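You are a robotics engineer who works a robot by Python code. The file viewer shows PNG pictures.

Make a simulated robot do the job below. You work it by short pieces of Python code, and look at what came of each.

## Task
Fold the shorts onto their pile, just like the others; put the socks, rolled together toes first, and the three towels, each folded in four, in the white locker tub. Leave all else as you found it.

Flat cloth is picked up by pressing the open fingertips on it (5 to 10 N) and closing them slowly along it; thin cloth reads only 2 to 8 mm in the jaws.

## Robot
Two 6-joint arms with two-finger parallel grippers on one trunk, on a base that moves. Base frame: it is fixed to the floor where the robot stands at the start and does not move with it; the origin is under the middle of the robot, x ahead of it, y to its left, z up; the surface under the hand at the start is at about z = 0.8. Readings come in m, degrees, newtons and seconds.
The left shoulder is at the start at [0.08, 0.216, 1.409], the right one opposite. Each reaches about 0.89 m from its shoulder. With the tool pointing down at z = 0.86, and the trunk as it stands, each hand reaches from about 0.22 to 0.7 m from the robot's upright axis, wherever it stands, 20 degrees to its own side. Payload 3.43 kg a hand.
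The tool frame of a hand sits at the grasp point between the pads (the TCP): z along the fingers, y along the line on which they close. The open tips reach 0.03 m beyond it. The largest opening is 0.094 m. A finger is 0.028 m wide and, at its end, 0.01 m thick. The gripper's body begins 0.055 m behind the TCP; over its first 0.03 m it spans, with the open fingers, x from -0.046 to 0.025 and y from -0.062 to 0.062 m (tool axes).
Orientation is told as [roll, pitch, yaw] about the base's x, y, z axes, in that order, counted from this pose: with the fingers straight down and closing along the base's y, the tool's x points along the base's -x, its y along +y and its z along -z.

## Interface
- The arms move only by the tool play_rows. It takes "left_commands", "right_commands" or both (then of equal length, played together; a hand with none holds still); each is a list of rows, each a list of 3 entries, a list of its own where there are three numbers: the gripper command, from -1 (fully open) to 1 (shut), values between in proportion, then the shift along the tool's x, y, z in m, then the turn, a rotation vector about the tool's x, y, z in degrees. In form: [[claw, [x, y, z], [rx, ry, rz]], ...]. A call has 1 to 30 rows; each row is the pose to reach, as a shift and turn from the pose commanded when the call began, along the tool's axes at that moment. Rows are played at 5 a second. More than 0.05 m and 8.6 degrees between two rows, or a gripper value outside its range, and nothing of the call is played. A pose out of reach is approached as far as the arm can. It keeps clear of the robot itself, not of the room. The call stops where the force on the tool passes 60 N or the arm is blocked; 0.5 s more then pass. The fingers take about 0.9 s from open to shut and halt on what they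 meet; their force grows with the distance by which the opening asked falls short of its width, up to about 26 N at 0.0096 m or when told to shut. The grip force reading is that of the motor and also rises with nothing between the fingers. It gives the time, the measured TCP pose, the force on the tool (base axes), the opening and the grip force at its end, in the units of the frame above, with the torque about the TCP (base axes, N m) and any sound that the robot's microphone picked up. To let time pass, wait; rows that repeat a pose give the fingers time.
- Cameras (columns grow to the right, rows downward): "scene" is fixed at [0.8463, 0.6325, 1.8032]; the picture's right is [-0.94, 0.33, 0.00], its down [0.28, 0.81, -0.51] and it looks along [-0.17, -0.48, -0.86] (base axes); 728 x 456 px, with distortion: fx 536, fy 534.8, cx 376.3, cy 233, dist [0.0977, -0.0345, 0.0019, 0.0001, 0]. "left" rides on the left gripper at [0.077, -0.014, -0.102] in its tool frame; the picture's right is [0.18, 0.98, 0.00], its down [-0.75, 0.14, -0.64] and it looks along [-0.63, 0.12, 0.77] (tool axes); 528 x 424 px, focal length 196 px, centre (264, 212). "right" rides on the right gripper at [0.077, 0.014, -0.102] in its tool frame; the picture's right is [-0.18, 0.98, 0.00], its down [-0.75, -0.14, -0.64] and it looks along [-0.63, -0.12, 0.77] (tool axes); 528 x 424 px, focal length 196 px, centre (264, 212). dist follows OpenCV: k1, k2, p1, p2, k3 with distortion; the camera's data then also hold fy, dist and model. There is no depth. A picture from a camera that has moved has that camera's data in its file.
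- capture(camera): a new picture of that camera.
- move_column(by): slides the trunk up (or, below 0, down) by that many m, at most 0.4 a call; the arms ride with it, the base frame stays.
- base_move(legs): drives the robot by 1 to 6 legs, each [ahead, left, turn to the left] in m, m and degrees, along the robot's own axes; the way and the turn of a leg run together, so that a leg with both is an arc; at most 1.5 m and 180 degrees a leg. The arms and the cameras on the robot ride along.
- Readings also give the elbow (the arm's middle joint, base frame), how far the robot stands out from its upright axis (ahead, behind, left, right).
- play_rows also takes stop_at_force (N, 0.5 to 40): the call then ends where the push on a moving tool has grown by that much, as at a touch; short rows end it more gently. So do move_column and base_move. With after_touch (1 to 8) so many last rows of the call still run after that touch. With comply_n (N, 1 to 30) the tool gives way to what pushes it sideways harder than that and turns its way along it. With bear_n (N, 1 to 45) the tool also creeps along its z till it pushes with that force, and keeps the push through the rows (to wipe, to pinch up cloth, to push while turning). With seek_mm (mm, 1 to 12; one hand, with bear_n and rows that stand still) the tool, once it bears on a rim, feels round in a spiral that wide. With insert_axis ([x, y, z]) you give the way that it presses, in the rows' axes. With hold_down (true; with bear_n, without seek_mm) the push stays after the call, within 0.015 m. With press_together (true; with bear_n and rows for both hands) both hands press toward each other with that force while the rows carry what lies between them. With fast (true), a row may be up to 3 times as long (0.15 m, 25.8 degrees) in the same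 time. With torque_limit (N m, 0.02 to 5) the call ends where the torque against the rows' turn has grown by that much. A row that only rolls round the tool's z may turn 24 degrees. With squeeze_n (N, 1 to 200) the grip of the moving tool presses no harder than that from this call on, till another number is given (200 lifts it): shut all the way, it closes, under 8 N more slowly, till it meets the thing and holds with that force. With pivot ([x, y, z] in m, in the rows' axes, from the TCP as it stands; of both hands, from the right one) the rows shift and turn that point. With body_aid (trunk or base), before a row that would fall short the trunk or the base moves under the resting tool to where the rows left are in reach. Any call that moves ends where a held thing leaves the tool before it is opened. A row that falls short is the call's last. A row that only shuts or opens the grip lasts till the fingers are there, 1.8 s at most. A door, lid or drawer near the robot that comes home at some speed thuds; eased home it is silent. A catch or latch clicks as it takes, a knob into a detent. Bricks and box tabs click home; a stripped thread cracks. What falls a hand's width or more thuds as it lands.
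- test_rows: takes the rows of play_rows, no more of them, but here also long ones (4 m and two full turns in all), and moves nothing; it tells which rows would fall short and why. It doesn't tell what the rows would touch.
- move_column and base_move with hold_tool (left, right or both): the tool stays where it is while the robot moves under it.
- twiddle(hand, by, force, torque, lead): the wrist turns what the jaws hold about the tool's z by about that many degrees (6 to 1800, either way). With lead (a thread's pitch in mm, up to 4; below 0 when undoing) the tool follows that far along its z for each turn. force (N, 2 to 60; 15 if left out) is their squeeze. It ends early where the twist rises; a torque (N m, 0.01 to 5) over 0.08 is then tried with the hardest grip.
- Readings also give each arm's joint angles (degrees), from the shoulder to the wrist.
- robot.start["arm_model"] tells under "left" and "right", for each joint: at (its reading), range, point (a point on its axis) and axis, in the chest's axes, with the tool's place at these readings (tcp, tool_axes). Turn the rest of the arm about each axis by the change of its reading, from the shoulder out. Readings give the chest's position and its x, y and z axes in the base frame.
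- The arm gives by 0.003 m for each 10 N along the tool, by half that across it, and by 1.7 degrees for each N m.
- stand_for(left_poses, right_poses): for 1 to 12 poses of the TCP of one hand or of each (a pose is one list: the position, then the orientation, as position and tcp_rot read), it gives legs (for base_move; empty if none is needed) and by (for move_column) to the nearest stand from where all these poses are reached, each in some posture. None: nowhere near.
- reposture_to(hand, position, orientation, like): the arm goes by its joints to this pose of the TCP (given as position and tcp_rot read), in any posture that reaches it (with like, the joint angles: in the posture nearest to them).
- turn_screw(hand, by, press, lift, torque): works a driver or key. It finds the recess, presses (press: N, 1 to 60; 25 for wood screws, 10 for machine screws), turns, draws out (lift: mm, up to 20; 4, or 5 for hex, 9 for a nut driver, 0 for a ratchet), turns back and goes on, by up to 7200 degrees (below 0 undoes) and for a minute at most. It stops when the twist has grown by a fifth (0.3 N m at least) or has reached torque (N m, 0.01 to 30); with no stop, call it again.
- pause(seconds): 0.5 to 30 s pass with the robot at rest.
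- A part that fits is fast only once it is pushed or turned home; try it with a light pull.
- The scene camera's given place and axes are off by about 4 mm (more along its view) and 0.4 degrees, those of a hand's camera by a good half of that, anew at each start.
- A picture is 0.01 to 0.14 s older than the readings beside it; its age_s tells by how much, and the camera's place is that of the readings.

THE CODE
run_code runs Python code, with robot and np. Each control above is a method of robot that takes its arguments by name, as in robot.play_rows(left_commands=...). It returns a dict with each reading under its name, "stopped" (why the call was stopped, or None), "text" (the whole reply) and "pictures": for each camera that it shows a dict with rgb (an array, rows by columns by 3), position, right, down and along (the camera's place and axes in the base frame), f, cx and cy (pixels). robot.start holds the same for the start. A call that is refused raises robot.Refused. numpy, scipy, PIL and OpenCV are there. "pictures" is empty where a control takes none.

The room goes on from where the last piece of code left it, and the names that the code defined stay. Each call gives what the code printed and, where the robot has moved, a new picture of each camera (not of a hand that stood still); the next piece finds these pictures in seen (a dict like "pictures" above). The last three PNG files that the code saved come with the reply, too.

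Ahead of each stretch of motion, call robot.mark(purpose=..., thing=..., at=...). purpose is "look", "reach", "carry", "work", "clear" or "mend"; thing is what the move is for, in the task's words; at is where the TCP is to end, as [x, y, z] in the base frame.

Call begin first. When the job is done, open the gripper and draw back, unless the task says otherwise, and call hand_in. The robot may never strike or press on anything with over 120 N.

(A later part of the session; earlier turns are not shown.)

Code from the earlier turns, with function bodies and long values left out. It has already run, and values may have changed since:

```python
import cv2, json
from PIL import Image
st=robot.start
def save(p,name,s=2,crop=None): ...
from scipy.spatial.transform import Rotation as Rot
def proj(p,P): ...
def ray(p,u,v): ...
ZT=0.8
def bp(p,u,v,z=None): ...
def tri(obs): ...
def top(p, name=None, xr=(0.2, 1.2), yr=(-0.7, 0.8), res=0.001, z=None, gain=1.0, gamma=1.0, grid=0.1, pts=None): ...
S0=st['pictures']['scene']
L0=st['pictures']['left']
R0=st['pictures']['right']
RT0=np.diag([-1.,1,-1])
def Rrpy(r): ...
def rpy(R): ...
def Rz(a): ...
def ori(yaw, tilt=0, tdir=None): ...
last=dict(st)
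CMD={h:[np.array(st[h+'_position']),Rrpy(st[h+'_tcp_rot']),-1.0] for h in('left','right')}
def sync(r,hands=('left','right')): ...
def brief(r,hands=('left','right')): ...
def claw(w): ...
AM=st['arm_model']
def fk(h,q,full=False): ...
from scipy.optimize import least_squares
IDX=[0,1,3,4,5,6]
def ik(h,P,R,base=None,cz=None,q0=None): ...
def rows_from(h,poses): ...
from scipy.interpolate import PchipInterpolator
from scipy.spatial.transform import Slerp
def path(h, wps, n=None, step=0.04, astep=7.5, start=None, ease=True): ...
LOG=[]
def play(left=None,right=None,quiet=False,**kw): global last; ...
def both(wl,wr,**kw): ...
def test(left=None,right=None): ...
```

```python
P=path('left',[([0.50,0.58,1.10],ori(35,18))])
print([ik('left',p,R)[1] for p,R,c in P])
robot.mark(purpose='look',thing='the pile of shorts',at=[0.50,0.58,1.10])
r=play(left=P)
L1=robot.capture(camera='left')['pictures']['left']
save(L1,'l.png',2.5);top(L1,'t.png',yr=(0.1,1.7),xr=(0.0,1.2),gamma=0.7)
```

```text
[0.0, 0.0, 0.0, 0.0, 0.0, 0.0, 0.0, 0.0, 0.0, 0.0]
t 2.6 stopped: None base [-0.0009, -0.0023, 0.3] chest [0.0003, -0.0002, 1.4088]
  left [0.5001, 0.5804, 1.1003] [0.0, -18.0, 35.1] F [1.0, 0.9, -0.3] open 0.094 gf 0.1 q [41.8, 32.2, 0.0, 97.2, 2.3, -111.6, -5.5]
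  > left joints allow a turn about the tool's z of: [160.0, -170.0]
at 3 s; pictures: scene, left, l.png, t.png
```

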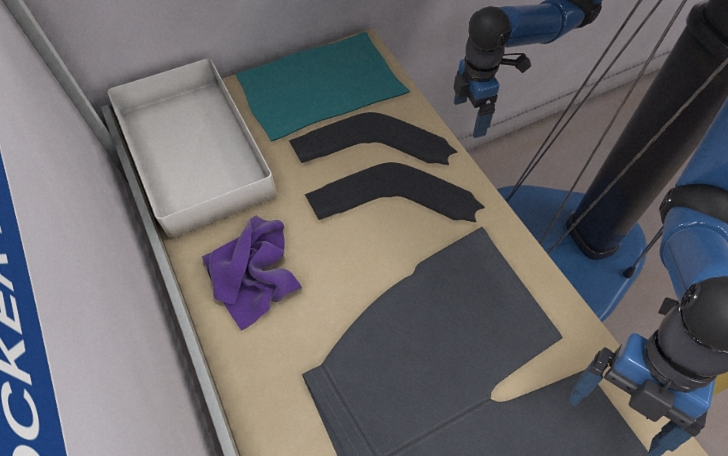

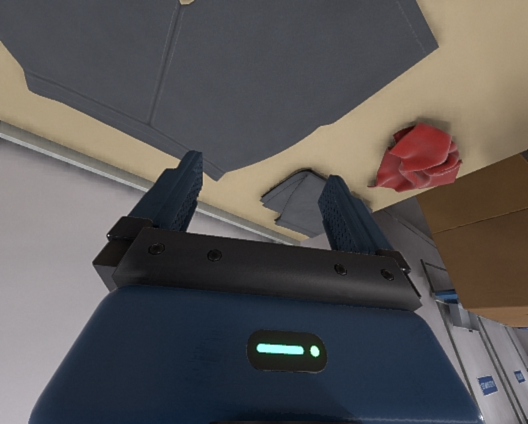

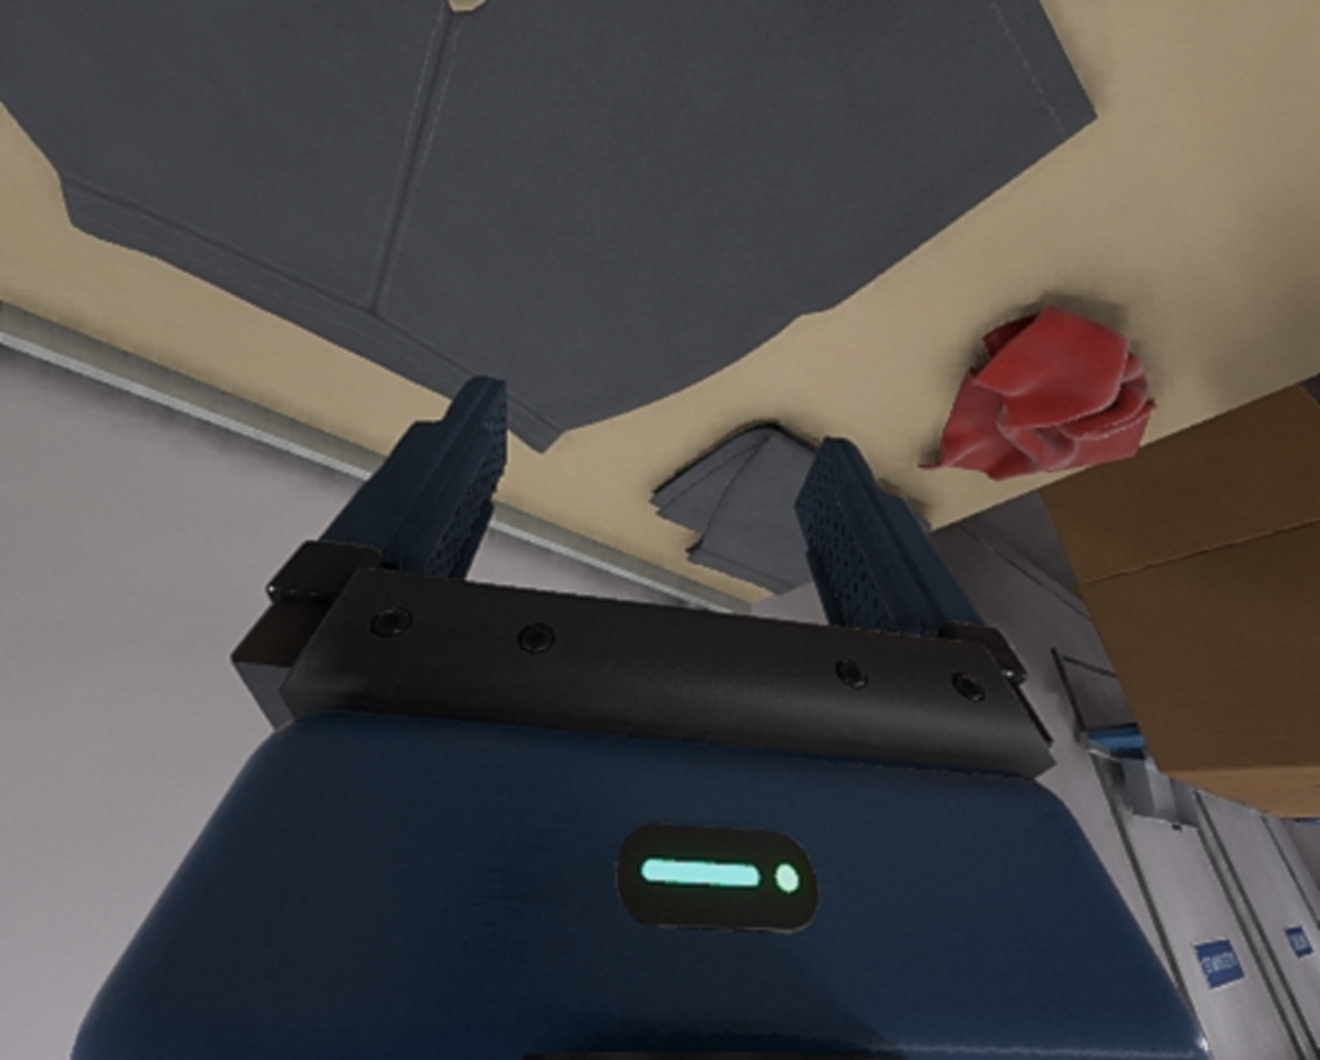

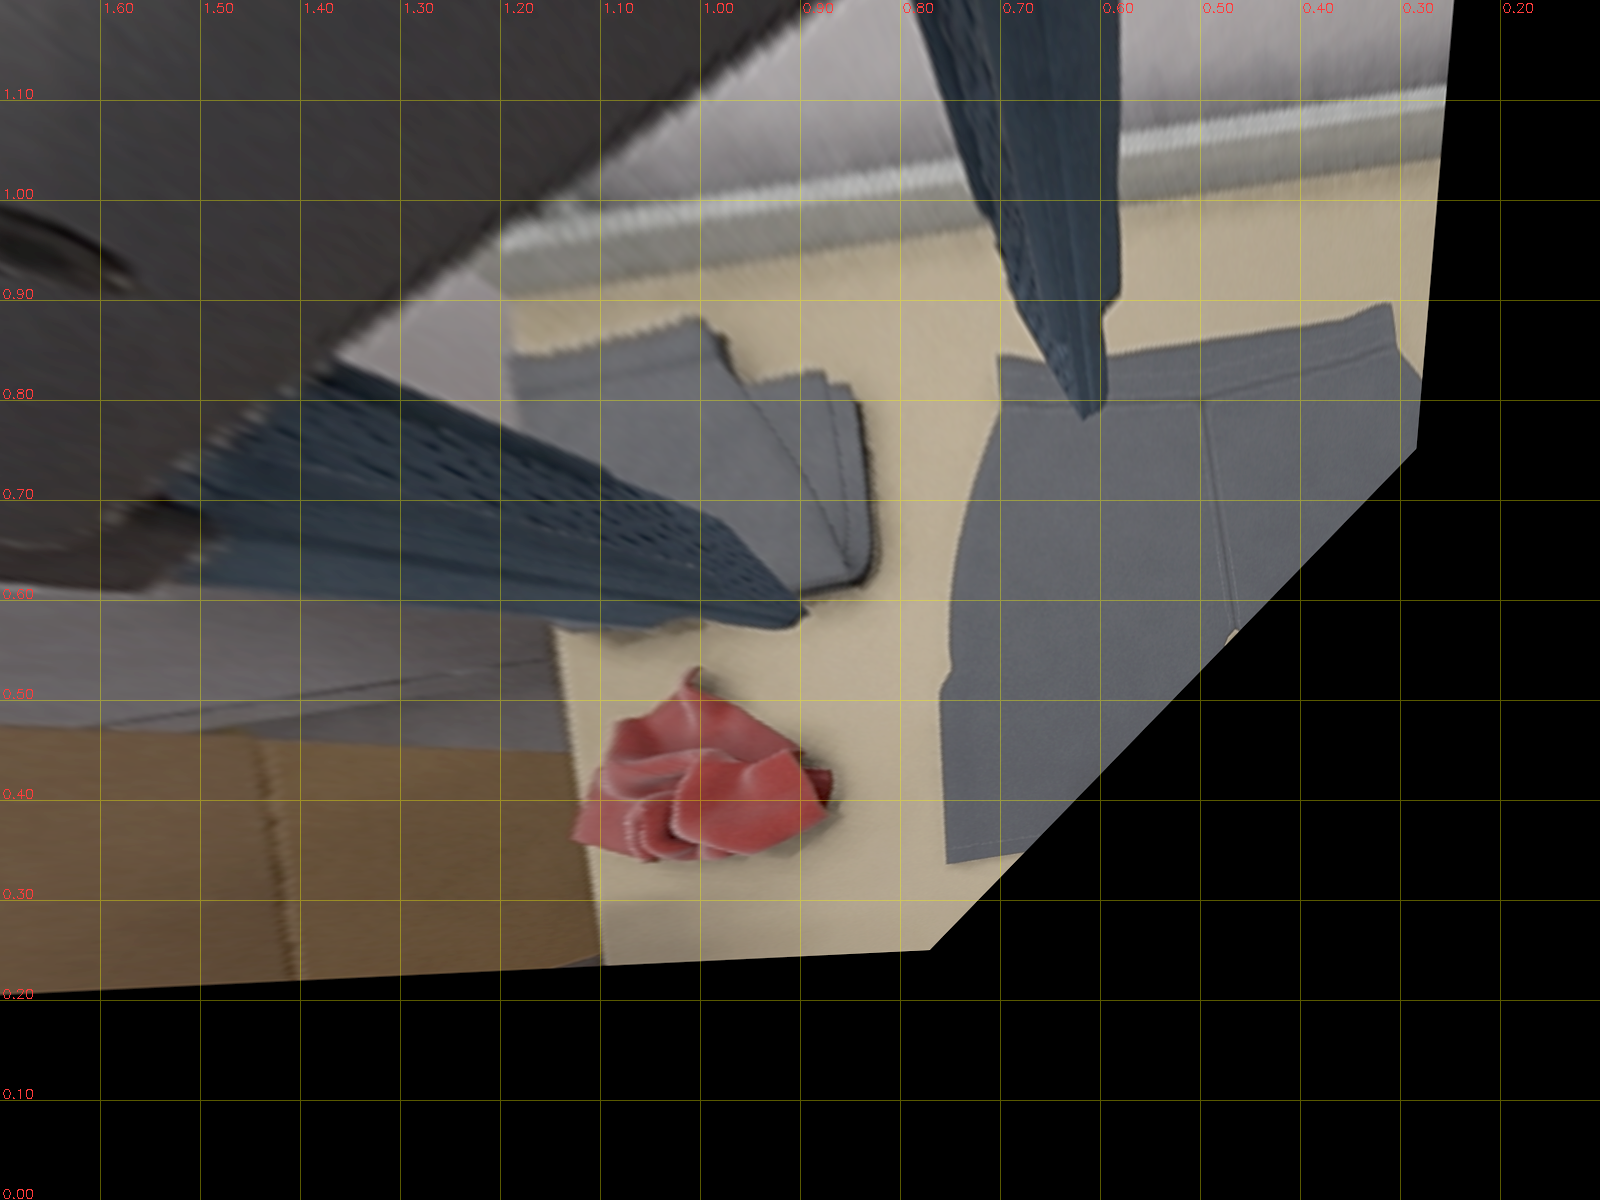

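```python
S1=robot.capture(camera='scene')['pictures']['scene']
def avg(cam,n=6):
    ps=[robot.capture(camera=cam)['pictures'][cam] for _ in range(n)]
    p=dict(ps[-1]);p['rgb']=np.mean([q['rgb'].astype(float) for q in ps],0).round().astype(np.uint8);return p
def gam(im,g=0.7,gain=1.0): return (np.clip(im/255.*gain,0,1)**g*255).astype(np.uint8)
S1=avg('scene');L1=avg('left')
save(gam(S1['rgb']),'s.png',3.5,crop=(440,0,728,340))
save(gam(L1['rgb']),'l.png',6,crop=(250,100,528,340))
for nm,uv in dict(stayL=(630,273),front1=(497,200),col=(592,245),plateL=(603,320),plateR=(540,186)).items():
    print(nm,[bp(S1,*uv,z).round(3) for z in(0.1,0.2,0.3)])
for uv in[(465,308),(516,153),(417,197),(528,306),(434,233),(528,208)]:
    print(uv,[bp(L1,*uv,z).round(2) for z in(0,0.3,0.5,0.7)])
print(S1['rgb'].shape)
```

```text
stayL [array([-0.269,  0.114,  0.1  ]), array([-0.203,  0.144,  0.2  ]), array([-0.138,  0.175,  0.3  ])]
front1 [array([ 0.026, -0.317,  0.1  ]), array([ 0.075, -0.261,  0.2  ]), array([ 0.123, -0.205,  0.3  ])]
col [array([-0.206, -0.027,  0.1  ]), array([-0.144,  0.012,  0.2  ]), array([-0.083,  0.051,  0.3  ])]
plateL [array([-0.089,  0.236,  0.1  ]), array([-0.034,  0.259,  0.2  ]), array([0.021, 0.282, 0.3  ])]
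plateR [array([-0.158, -0.322,  0.1  ]), array([-0.099, -0.266,  0.2  ]), array([-0.04, -0.21,  0.3 ])]
(465, 308) [array([ 0.8 , 10.26,  0.  ]), array([0.7 , 7.77, 0.3 ]), array([0.64, 6.11, 0.5 ]), array([0.57, 4.45, 0.7 ])]
(516, 153) [array([-0.12,  2.35,  0.  ]), array([0.02, 1.88, 0.3 ]), array([0.11, 1.57, 0.5 ]), array([0.21, 1.25, 0.7 ])]
(417, 197) [array([0.49, 2.5 , 0.  ]), array([0.47, 1.99, 0.3 ]), array([0.46, 1.65, 0.5 ]), array([0.45, 1.31, 0.7 ])]
(528, 306) [array([-0.56, 10.23,  0.  ]), array([-0.31,  7.74,  0.3 ]), array([-0.14,  6.09,  0.5 ]), array([0.03, 4.43, 0.7 ])]
(434, 233) [array([0.52, 3.43, 0.  ]), array([0.49, 2.69, 0.3 ]), array([0.48, 2.19, 0.5 ]), array([0.46, 1.69, 0.7 ])]
(528, 208) [array([-0.22,  3.33,  0.  ]), array([-0.05,  2.61,  0.3 ]), array([0.05, 2.13, 0.5 ]), array([0.16, 1.65, 0.7 ])]
(456, 728, 3)
at 3 s; pictures: s.png, l.png
```

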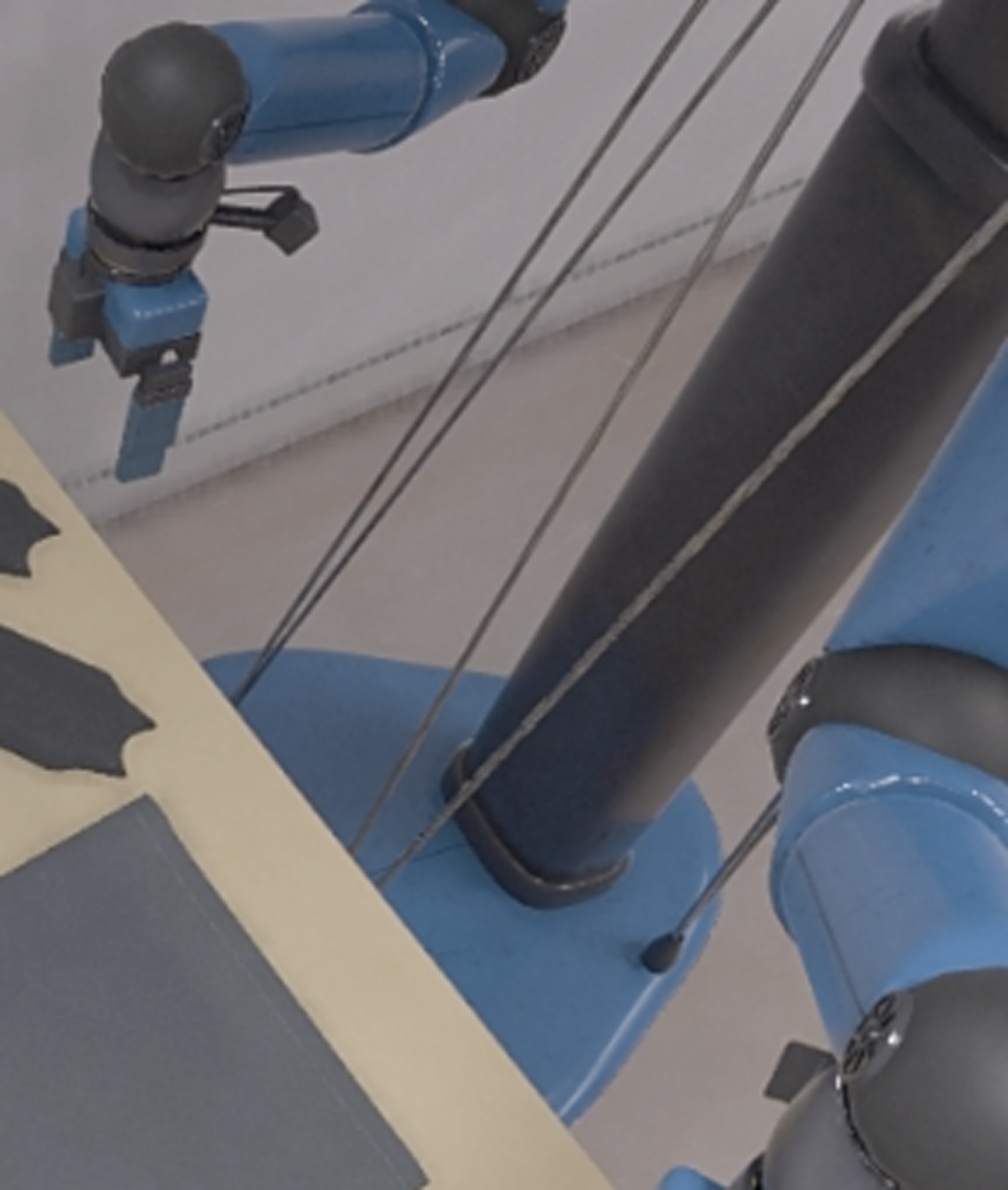

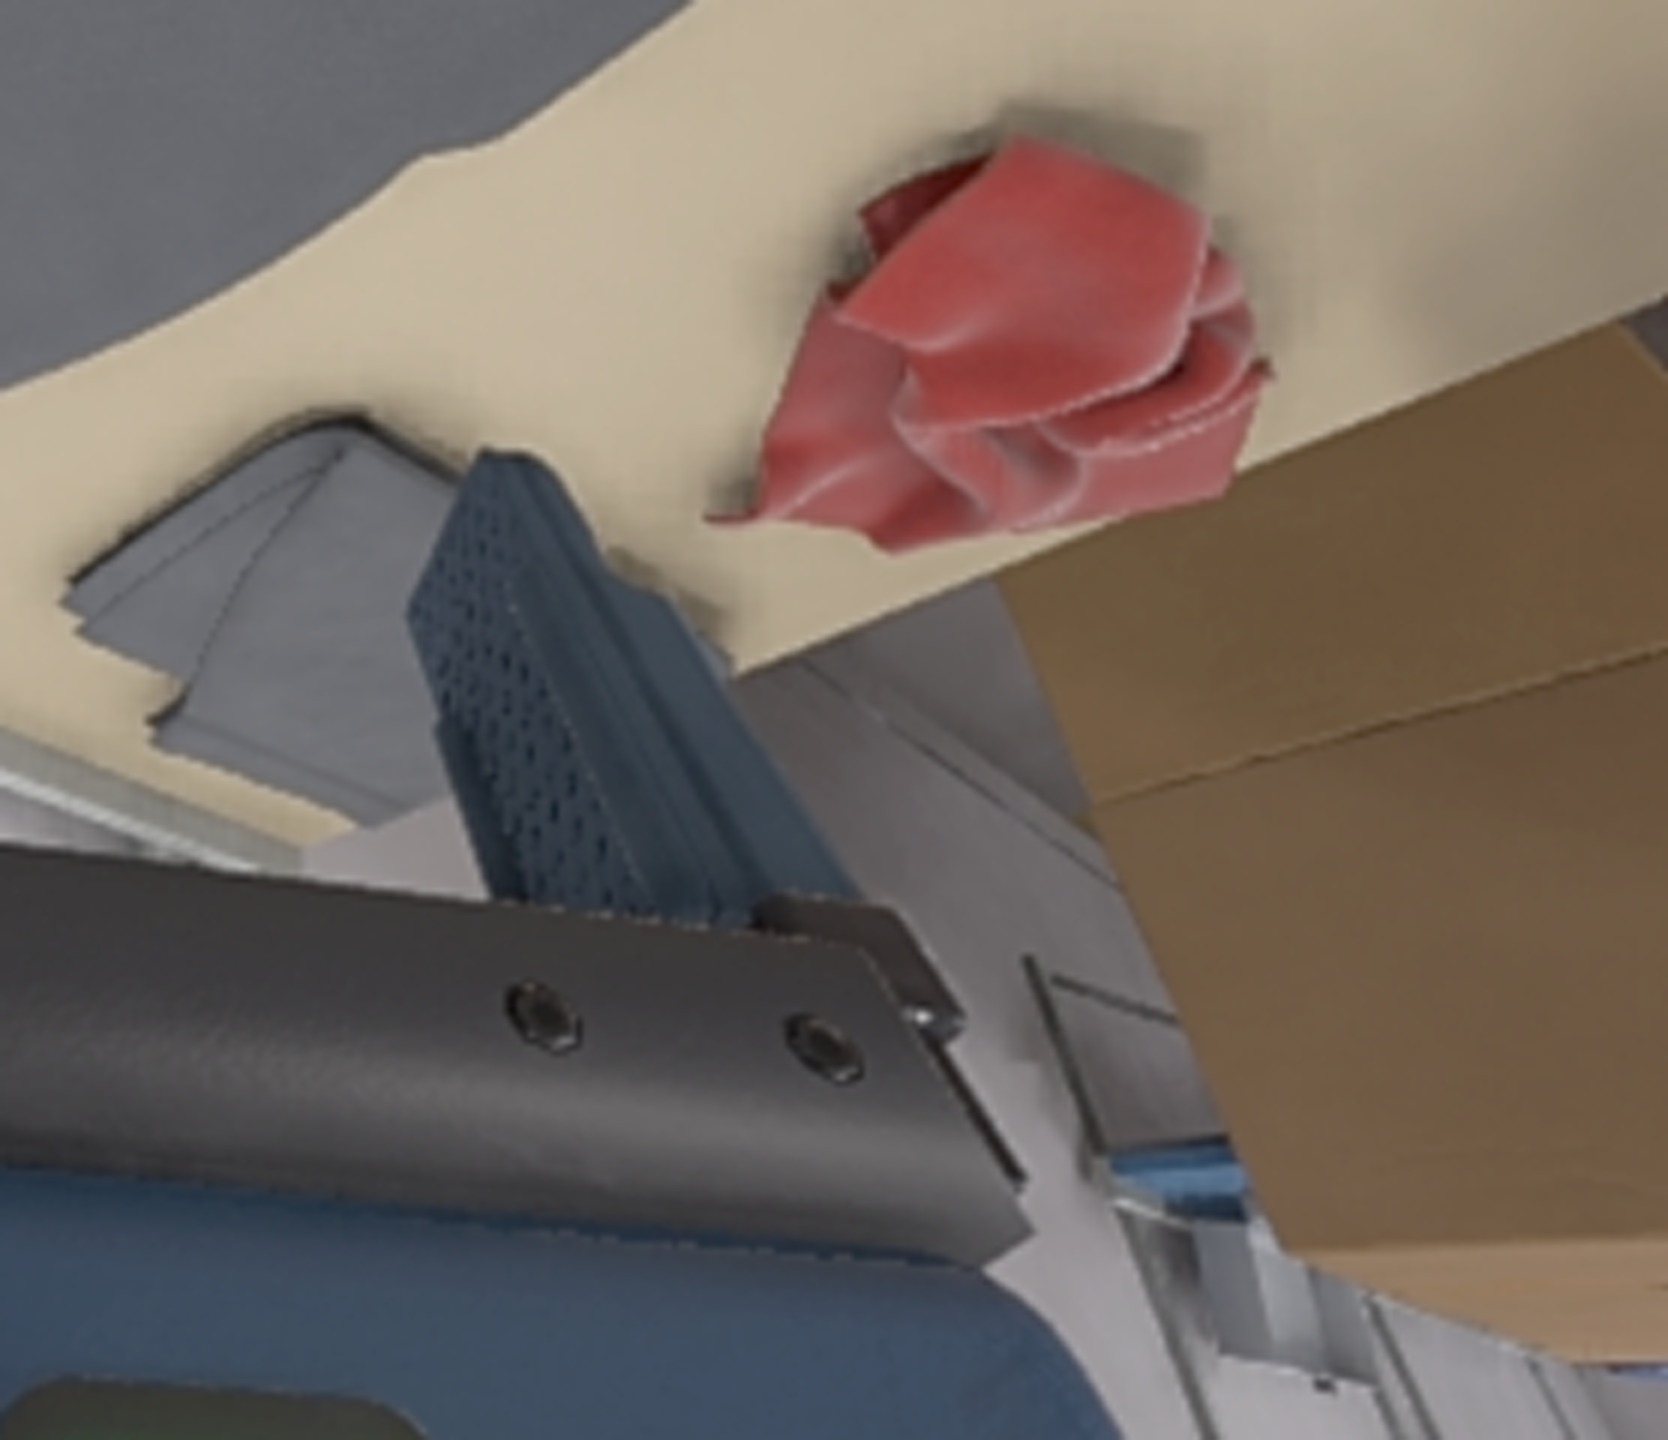

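```python
a=bp(S1,700,455);b=bp(S1,372,30);c=bp(S1,600,320);print(a,b,c)
TH=8.25
RT=Rz(TH)
def T(u,v,z): return RT@np.array([u,v,z],float)
def UV(p): return RT.T@np.array(p,float)
def O(yaw=0,tilt=0,tdir=None): return ori(yaw+TH,tilt,None if tdir is None else tdir+TH)
def O2(yaw=0,fwd=0,left=0):
    t=np.hypot(fwd,left); return O(yaw,t,np.degrees(np.arctan2(left,fwd)))
def tcam(p):
    q=dict(p)
    for k in('position','right','down','along'): q[k]=RT.T@np.array(p[k])
    return q
def tt(p,name='t.png',ur=(0.3,1.12),vr=(-0.7,1.1),**kw):
    kw.setdefault('gamma',0.7)
    return top(tcam(p),name,xr=ur,yr=vr,**kw)
def B(u,v,h): p=T(u,v,0);return [p[0],p[1],h+TH]
def segd(a,b,c,d):
    s=np.linspace(0,1,12)[:,None];A=a+(b-a)*s;C=c+(d-c)*s
    return np.min(np.linalg.norm(A[:,None]-C[None],axis=-1))
def caps(h,P,R,pts):
    P=np.array(P);cam=P+R@np.array([0.085,0,-0.11])
    return [(pts[1],pts[3],0.06),(pts[3],pts[5],0.05),(pts[5],P-R[:,2]*0.07,0.055),(P-R[:,2]*0.07,P+R[:,2]*0.02,0.025),(P-R[:,2]*0.13,cam,0.025)]
def clear(cl,cr): return min(segd(a,b,c,d)-r-s for a,b,r in cl for c,d,s in cr)
def check(pl,pr,base,cz,ql=None,qr=None,verbose=False):
    ql=[0,20,0,80,0,-100,0] if ql is None else ql;qr=[0,20,0,80,0,-100,0] if qr is None else qr
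    out=[]
    for (a,b) in zip(pl,pr):
        ql,el,ptl=ik('left',a[0],a[1],base,cz,ql);qr,er,ptr=ik('right',b[0],b[1],base,cz,qr)
        cl=clear(caps('left',a[0],a[1],ptl),caps('right',b[0],b[1],ptr))
        out.append((el,er,round(cl,3)))
        if verbose: print(el,er,round(cl,3),ql,qr,'elbows',UV(ptl[3]).round(2),UV(ptr[3]).round(2))
    return out
im1=tt(S1,None,res=0.001);im2=tt(L1,None,res=0.001)
Image.fromarray(np.vstack([im1,im2])).save('t.png')
far=[(T(.885,.555,.83),O2(0,20,0)),(T(.885,.47,.93),O2(0,20,5)),(T(.885,.38,.96),O2(0,20,10)),(T(.885,.29,.93),O2(0,20,15)),(T(.885,.2,.84),O2(0,25,20))]
near=[(T(.48,.675,.83),O2(0,0,0)),(T(.48,.53,.96),O2(0,0,10)),(T(.48,.38,1.02),O2(0,0,20)),(T(.48,.23,.96),O2(0,0,25)),(T(.48,.08,.84),O2(0,0,30))]
for vb in(.35,.45,.55):
  for h in(0,-15,-30):
    for cz in(1.3,1.41):
        print(vb,h,cz,check(far,near,B(.16,vb,h),cz))
```

```text
[0.27584367 0.65937888 0.8       ] [ 0.44288174 -0.56077652  0.8       ] [0.30103708 0.39709014 0.8       ]
0.35 0 1.3 [(0.0, 0.0, np.float64(-0.065)), (0.0, 27.1, np.float64(-0.097)), (0.0, 55.4, np.float64(-0.005)), (2.8, 41.0, np.float64(0.151)), (60.6, 30.1, np.float64(0.215))]
0.35 0 1.41 [(8.3, 12.6, np.float64(0.025)), (0.0, 132.8, np.float64(-0.084)), (0.0, 234.2, np.float64(-0.083)), (31.5, 233.9, np.float64(0.081)), (101.5, 139.8, np.float64(0.222))]
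0.35 -15 1.3 [(0.0, 0.0, np.float64(-0.083)), (0.0, 129.5, np.float64(-0.09)), (0.0, 224.3, np.float64(-0.066)), (0.0, 244.0, np.float64(0.01)), (19.2, 173.2, np.float64(0.203))]
0.35 -15 1.41 [(0.0, 37.3, np.float64(-0.025)), (0.0, 103.8, np.float64(-0.064)), (0.0, 198.5, np.float64(-0.081)), (0.0, 202.4, np.float64(0.062)), (60.2, 120.2, np.float64(0.219))]
0.35 -30 1.3 [(0.0, 18.6, np.float64(-0.058)), (0.0, 103.7, np.float64(-0.074)), (0.0, 188.5, np.float64(-0.032)), (0.0, 204.8, np.float64(0.02)), (0.0, 142.0, np.float64(0.187))]
0.35 -30 1.41 [(0.0, 56.5, np.float64(-0.016)), (0.0, 79.1, np.float64(-0.079)), (0.0, 165.4, np.float64(-0.089)), (0.0, 168.2, np.float64(0.066)), (20.6, 93.2, np.float64(0.209))]
0.45 0 1.3 [(0.0, 0.0, np.float64(-0.055)), (0.0, 42.7, np.float64(-0.037)), (0.0, 71.5, np.float64(0.061)), (41.5, 68.4, np.float64(0.17)), (106.7, 53.7, np.float64(0.201))]
0.45 0 1.41 [(15.8, 0.0, np.float64(0.071)), (0.0, 0.0, np.float64(-0.019)), (18.7, 12.2, np.float64(0.102)), (69.9, 15.9, np.float64(0.178)), (146.7, 0.0, np.float64(0.206))]
0.45 -15 1.3 [(0.0, 0.0, np.float64(-0.077)), (0.0, 37.6, np.float64(-0.057)), (0.0, 68.6, np.float64(0.04)), (0.0, 64.2, np.float64(0.171)), (65.0, 40.7, np.float64(0.225))]
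0.45 -15 1.41 [(0.0, 0.0, np.float64(-0.01)), (0.0, 0.0, np.float64(-0.047)), (0.0, 13.6, np.float64(0.064)), (27.8, 10.8, np.float64(0.182)), (104.9, 0.0, np.float64(0.229))]
0.45 -30 1.3 [(0.0, 0.0, np.float64(-0.065)), (0.0, 30.1, np.float64(-0.074)), (0.0, 66.5, np.float64(0.036)), (0.0, 60.1, np.float64(0.131)), (23.5, 27.0, np.float64(0.229))]
0.45 -30 1.41 [(0.0, 3.1, np.float64(-0.039)), (0.0, 121.3, np.float64(-0.076)), (0.0, 186.6, np.float64(-0.062)), (0.0, 161.7, np.float64(0.114)), (63.6, 67.6, np.float64(0.228))]
0.55 0 1.3 [(0.0, 0.0, np.float64(-0.04)), (0.0, 50.0, np.float64(0.044)), (32.6, 94.3, np.float64(0.118)), (87.3, 95.6, np.float64(0.186)), (159.1, 63.1, np.float64(0.181))]
0.55 0 1.41 [(35.0, 0.0, np.float64(0.066)), (25.0, 0.0, np.float64(0.043)), (57.4, 31.0, np.float64(0.132)), (115.6, 41.5, np.float64(0.192)), (198.2, 0.0, np.float64(0.193))]
0.55 -15 1.3 [(0.0, 0.0, np.float64(-0.096)), (0.0, 49.8, np.float64(-0.004)), (0.0, 85.7, np.float64(0.094)), (45.2, 86.7, np.float64(0.191)), (116.9, 48.5, np.float64(0.229))]
0.55 -15 1.41 [(0.0, 0.0, np.float64(0.026)), (0.0, 0.0, np.float64(0.01)), (14.7, 31.1, np.float64(0.139)), (73.0, 32.3, np.float64(0.201)), (156.0, 0.0, np.float64(0.229))]
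0.55 -30 1.3 [(0.0, 0.0, np.float64(-0.094)), (0.0, 46.2, np.float64(-0.019)), (0.0, 83.3, np.float64(0.078)), (3.2, 78.1, np.float64(0.193)), (74.2, 28.8, np.float64(0.229))]
0.55 -30 1.41 [(0.0, 0.0, np.float64(-0.035)), (0.0, 0.0, np.float64(-0.008)), (0.0, 29.4, np.float64(0.097)), (31.0, 23.0, np.float64(0.201)), (113.2, 0.0, np.float64(0.229))]
at 3 s; pictures: t.png
```

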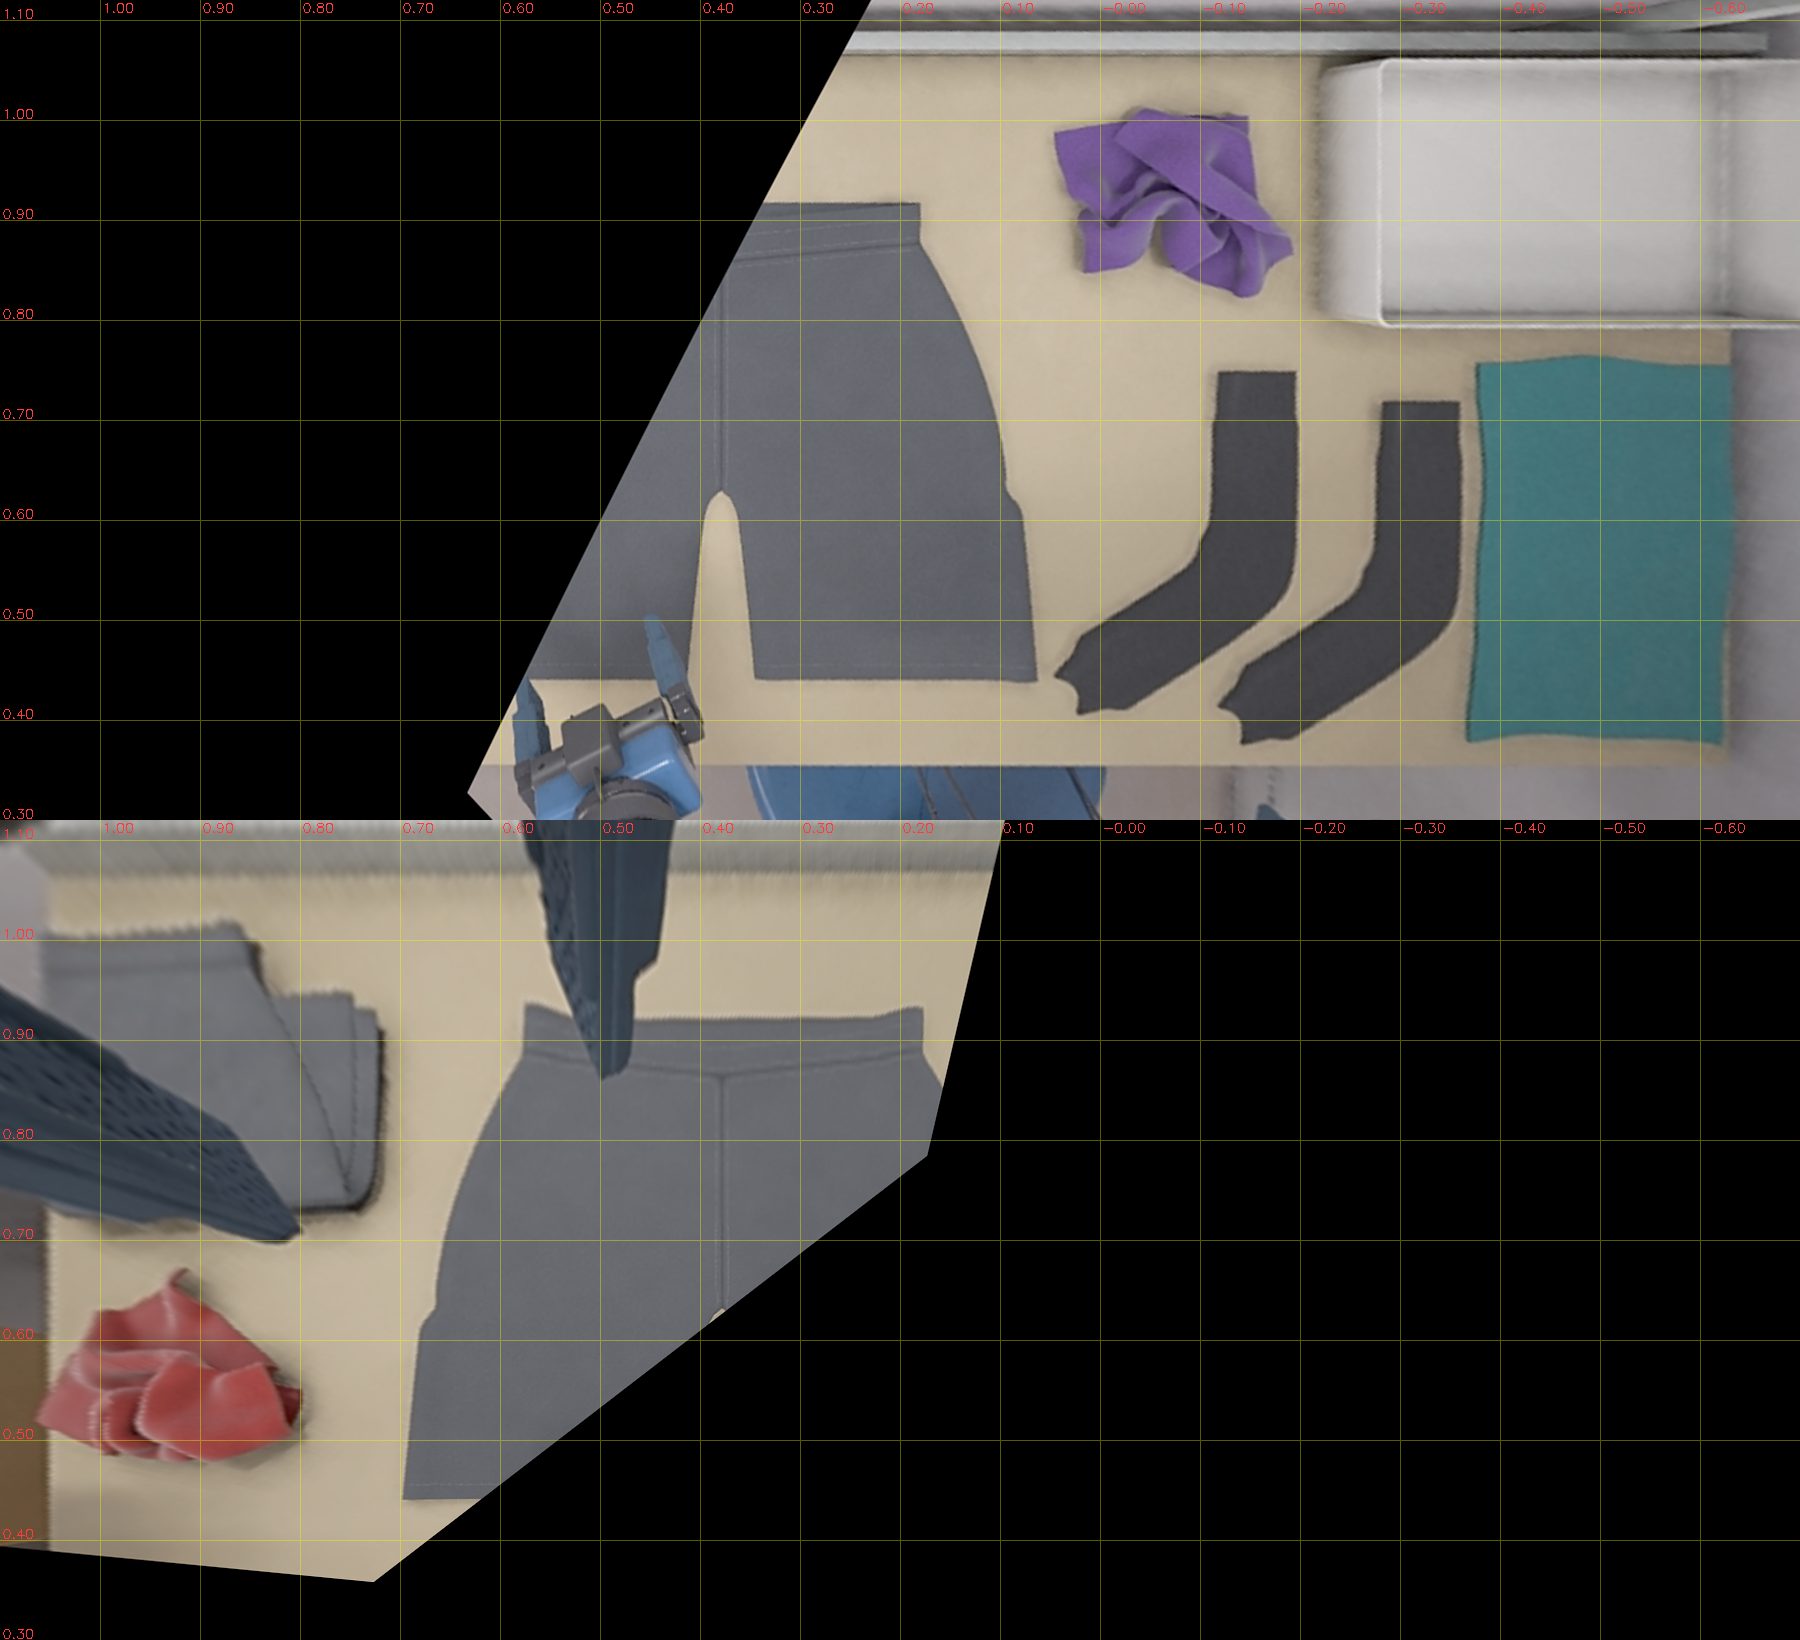

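```python
def foldposes(tf=22):
    far=[(T(.895,.565,.83),O2(0,tf,0)),(T(.895,.505,.92),O2(0,tf,0)),(T(.895,.255,.92),O2(0,tf,0)),(T(.895,.2,.845),O2(0,tf,0))]
    near=[(T(.475,.68,.83),O2(0,0,0)),(T(.475,.505,.97),O2(0,0,5)),(T(.475,.255,.97),O2(0,0,5)),(T(.475,.085,.845),O2(0,0,15))]
    return far,near
far,near=foldposes()
for vb in(.60,.66):
  for h in(-10,-20,-30):
    for cz in(1.32,1.37,1.41):
        o=check(far[:2],near[:2],B(.18,vb,h),cz)+check(far[2:],near[2:],B(.18,vb-.25,h),cz)
        print(vb,h,cz,[(a,b,float(c)) for a,b,c in o])
```

```text
0.6 -10 1.32 [(0.0, 0.0, -0.054), (0.0, 56.0, 0.066), (0.0, 56.0, 0.066), (4.5, 4.1, 0.234)]
0.6 -10 1.37 [(0.0, 0.0, -0.001), (0.0, 29.7, 0.079), (0.0, 29.7, 0.079), (22.8, 0.0, 0.236)]
0.6 -10 1.41 [(7.3, 0.0, 0.079), (0.0, 8.5, 0.076), (0.0, 8.5, 0.076), (40.0, 0.0, 0.239)]
0.6 -20 1.32 [(0.0, 0.0, -0.075), (0.0, 57.4, 0.057), (0.0, 57.4, 0.057), (0.0, 2.9, 0.222)]
0.6 -20 1.37 [(0.0, 0.0, -0.045), (0.0, 30.9, 0.066), (0.0, 30.9, 0.066), (0.0, 0.0, 0.23)]
0.6 -20 1.41 [(0.0, 0.0, 0.001), (0.0, 9.4, 0.068), (0.0, 9.4, 0.068), (11.2, 0.0, 0.239)]
0.6 -30 1.32 [(0.0, 0.0, -0.082), (0.0, 56.9, 0.051), (0.0, 56.9, 0.051), (0.0, 0.9, 0.213)]
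0.6 -30 1.37 [(0.0, 0.0, -0.065), (0.0, 30.2, 0.053), (0.0, 30.2, 0.053), (0.0, 0.0, 0.22)]
0.6 -30 1.41 [(0.0, 0.0, -0.033), (0.0, 8.3, 0.057), (0.0, 8.3, 0.057), (0.0, 0.0, 0.227)]
0.66 -10 1.32 [(0.0, 0.0, -0.011), (0.0, 57.2, 0.106), (0.0, 57.2, 0.106), (30.2, 13.3, 0.247)]
0.66 -10 1.37 [(8.3, 0.0, 0.064), (0.0, 31.2, 0.119), (0.0, 31.2, 0.119), (48.5, 0.0, 0.247)]
0.66 -10 1.41 [(26.5, 0.0, 0.08), (11.6, 10.2, 0.116), (11.6, 10.2, 0.116), (65.6, 0.0, 0.248)]
0.66 -20 1.32 [(0.0, 0.0, -0.039), (0.0, 59.7, 0.089), (0.0, 59.7, 0.089), (1.0, 10.6, 0.248)]
0.66 -20 1.37 [(0.0, 0.0, -0.007), (0.0, 33.4, 0.101), (0.0, 33.4, 0.101), (19.2, 0.0, 0.247)]
0.66 -20 1.41 [(0.0, 0.0, 0.063), (0.0, 12.0, 0.1), (0.0, 12.0, 0.1), (36.2, 0.0, 0.248)]
0.66 -30 1.32 [(0.0, 0.0, -0.054), (0.0, 60.1, 0.08), (0.0, 60.1, 0.08), (0.0, 6.9, 0.234)]
0.66 -30 1.37 [(0.0, 0.0, -0.036), (0.0, 33.4, 0.087), (0.0, 33.4, 0.087), (0.0, 0.0, 0.24)]
0.66 -30 1.41 [(0.0, 0.0, -0.002), (0.0, 11.7, 0.091), (0.0, 11.7, 0.091), (7.9, 0.0, 0.248)]
at 3 s; pictures: none, as the robot has not moved
```

```python
def foldposes(tf=28,yw=-15):
    far=[(T(.89,.565,.833),O(yw,tf)),(T(.89,.54,.90),O(yw,tf)),(T(.89,.22,.90),O(yw,tf)),(T(.89,.195,.845),O(yw,tf))]
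    near=[(T(.475,.68,.83),O2(0,10,0)),(T(.475,.54,.95),O2(0,12,5)),(T(.475,.22,.95),O2(0,12,5)),(T(.475,.085,.845),O2(0,10,15))]
    return far,near
far,near=foldposes()
for vb in(.68,.72):
  for h in(-10,-15,-20):
    for cz in(1.37,1.41):
        o=check(far[:2],near[:2],B(.18,vb,h),cz)+check(far[2:],near[2:],B(.18,vb-.32,h),cz)
        print(vb,h,cz,[(a,b,float(c)) for a,b,c in o])
print(ik('left',T(.80,.84,1.0),O(0,5),B(.18,.70,-15),1.41)[:2])
```

```text
0.68 -10 1.37 [(0.0, 0.0, 0.05), (0.0, 0.0, 0.11), (0.0, 0.0, 0.11), (10.3, 0.0, 0.257)]
0.68 -10 1.41 [(15.3, 0.0, 0.097), (0.0, 0.0, 0.119), (0.0, 0.0, 0.119), (29.0, 0.0, 0.259)]
0.68 -15 1.37 [(0.0, 0.0, 0.02), (0.0, 0.0, 0.107), (0.0, 0.0, 0.107), (0.0, 0.0, 0.251)]
0.68 -15 1.41 [(0.5, 0.0, 0.101), (0.0, 0.0, 0.113), (0.0, 0.0, 0.113), (14.0, 0.0, 0.26)]
0.68 -20 1.37 [(0.0, 0.0, 0.005), (0.0, 0.0, 0.103), (0.0, 0.0, 0.103), (0.0, 0.0, 0.244)]
0.68 -20 1.41 [(0.0, 0.0, 0.044), (0.0, 0.0, 0.109), (0.0, 0.0, 0.109), (0.0, 0.0, 0.258)]
0.72 -10 1.37 [(11.5, 0.0, 0.088), (0.0, 0.0, 0.133), (0.0, 0.0, 0.133), (28.0, 0.0, 0.262)]
0.72 -10 1.41 [(30.9, 0.0, 0.103), (10.4, 0.0, 0.146), (10.4, 0.0, 0.146), (46.5, 0.0, 0.262)]
0.72 -15 1.37 [(0.0, 0.0, 0.063), (0.0, 0.0, 0.128), (0.0, 0.0, 0.128), (12.8, 0.0, 0.263)]
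0.72 -15 1.41 [(15.9, 0.0, 0.105), (0.0, 0.0, 0.136), (0.0, 0.0, 0.136), (31.3, 0.0, 0.265)]
0.72 -20 1.37 [(0.0, 0.0, 0.034), (0.0, 0.0, 0.124), (0.0, 0.0, 0.124), (0.0, 0.0, 0.26)]
0.72 -20 1.41 [(1.2, 0.0, 0.108), (0.0, 0.0, 0.131), (0.0, 0.0, 0.131), (16.3, 0.0, 0.265)]
(array([   9.2,   22.5,    0. ,   95.1,   -0.5, -112.7,    5.6]), 0.0)
at 3 s; pictures: none, as the robot has not moved
```

```python
def basepose():
    c=last['chest position'];ax=np.array(last['chest axes']);return [c[0],c[1],float(np.degrees(np.arctan2(ax[0][1],ax[0][0])))]
_ik=ik
def ik(h,P,R,base=None,cz=None,q0=None): return _ik(h,P,R,basepose() if base is None else base,cz,q0)
def leg_to(b):
    c=basepose();d=Rz(-c[2])@np.array([b[0]-c[0],b[1]-c[1],0]);th=np.radians(b[2]-c[2])
    V=np.eye(2) if abs(th)<1e-4 else np.array([[np.sin(th),-(1-np.cos(th))],[1-np.cos(th),np.sin(th)]])/th
    a=np.linalg.solve(V,d[:2]);return [float(a[0]),float(a[1]),float(np.degrees(th))]
def tb():
    b=basepose();return np.r_[UV([b[0],b[1],0])[:2],b[2]-TH].round(3)
def show(r=None):
    r=last if r is None else r
    print('base(table)',tb(),'cz',r['chest position'][2],*[f"| {h} uvz {UV(r[h+'_position']).round(4)} open {r[h+'_opening']}" for h in('left','right')])
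def drive(b,**kw):
    global last
    r=robot.base_move(legs=[leg_to(b)],**kw);last=r;LOG.append(r);sync(r);brief(r);show();return r
def column(by,**kw):
    global last
    r=robot.move_column(by=by,**kw);last=r;LOG.append(r);sync(r);brief(r);show();return r
def before(p,R,b):
    # pose now that becomes (p,R) once the base stands at b
    c=basepose();M=Rz(c[2]-b[2]);return M@(np.array(p)-[b[0],b[1],0])+[c[0],c[1],0],M@R
b=B(.18,.72,-18)
p,R=before(T(.79,.85,1.01),O(0,8),b)
print(p,rpy(R),ik('left',p,R)[:2],leg_to(b))
robot.mark(purpose='look',thing='the pile of shorts',at=list(T(.79,.85,1.01)))
play(left=path('left',[(p,R)]))
drive(b)
L2=avg('left');R2=avg('right')
save(gam(L2['rgb']),'l.png',2.5);tt(L2,ur=(0.55,1.1),vr=(0.5,1.15),res=0.0005,z=0.825,grid=0.05)
```

```text
[0.54027227 0.31193771 1.01      ] [ 1.59027734e-15 -8.00000000e+00  1.80000000e+01] (array([  11.4,   18.8,    0. ,  102.8,   -1. , -113.7,    6.1]), 0.0) [0.011500907342386905, 0.7431352548847366, -9.75]
t 4.8 stopped: None base [-0.0009, -0.0023, 0.3] chest [0.0003, 0.0002, 1.4088]
  left [0.5401, 0.3119, 1.0097] [0.3, -7.9, 18.1] F [0.1, 0.3, 0.4] open 0.094 gf 0.2 q [11.3, 18.8, 0.0, 102.8, -1.3, -113.8, 6.2]
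  > left joints allow a turn about the tool's z of: [170.0, -160.0]
t 15.2 stopped: stopped in leg 1: the robot was blocked (base on something outside, left, 0.12 m up); the commanded pose is now the measured one base [0.054, 0.6213, -8.1] chest [0.0563, 0.6257, 1.4088]
  left [0.6351, 0.8573, 1.0093] [0.0, -7.9, 9.9] F [1.8, 0.4, 0.3] open 0.094 gf 0.2 q [11.4, 18.9, 0.0, 102.8, -1.1, -113.8, 6.1]
  right [0.4176, 0.4797, 0.9397] [0.0, 0.0, -8.2] F [-0.1, -0.3, -0.1] open 0.094 gf 0.2 q [-22.4, -2.8, 0.0, 117.6, 0.1, -114.8, 22.5]
  > stops so far: 1
  > stopped in leg 1: the robot was blocked (base on something outside, left, 0.12 m up); the commanded pose is now the measured one
base(table) [  0.146   0.611 -16.448] cz 1.4088 | left uvz [0.7515 0.7573 1.0093] open 0.094 | right uvz [0.4821 0.4148 0.9397] open 0.094
at 15 s; pictures: scene, right, left, l.png, t.png
```

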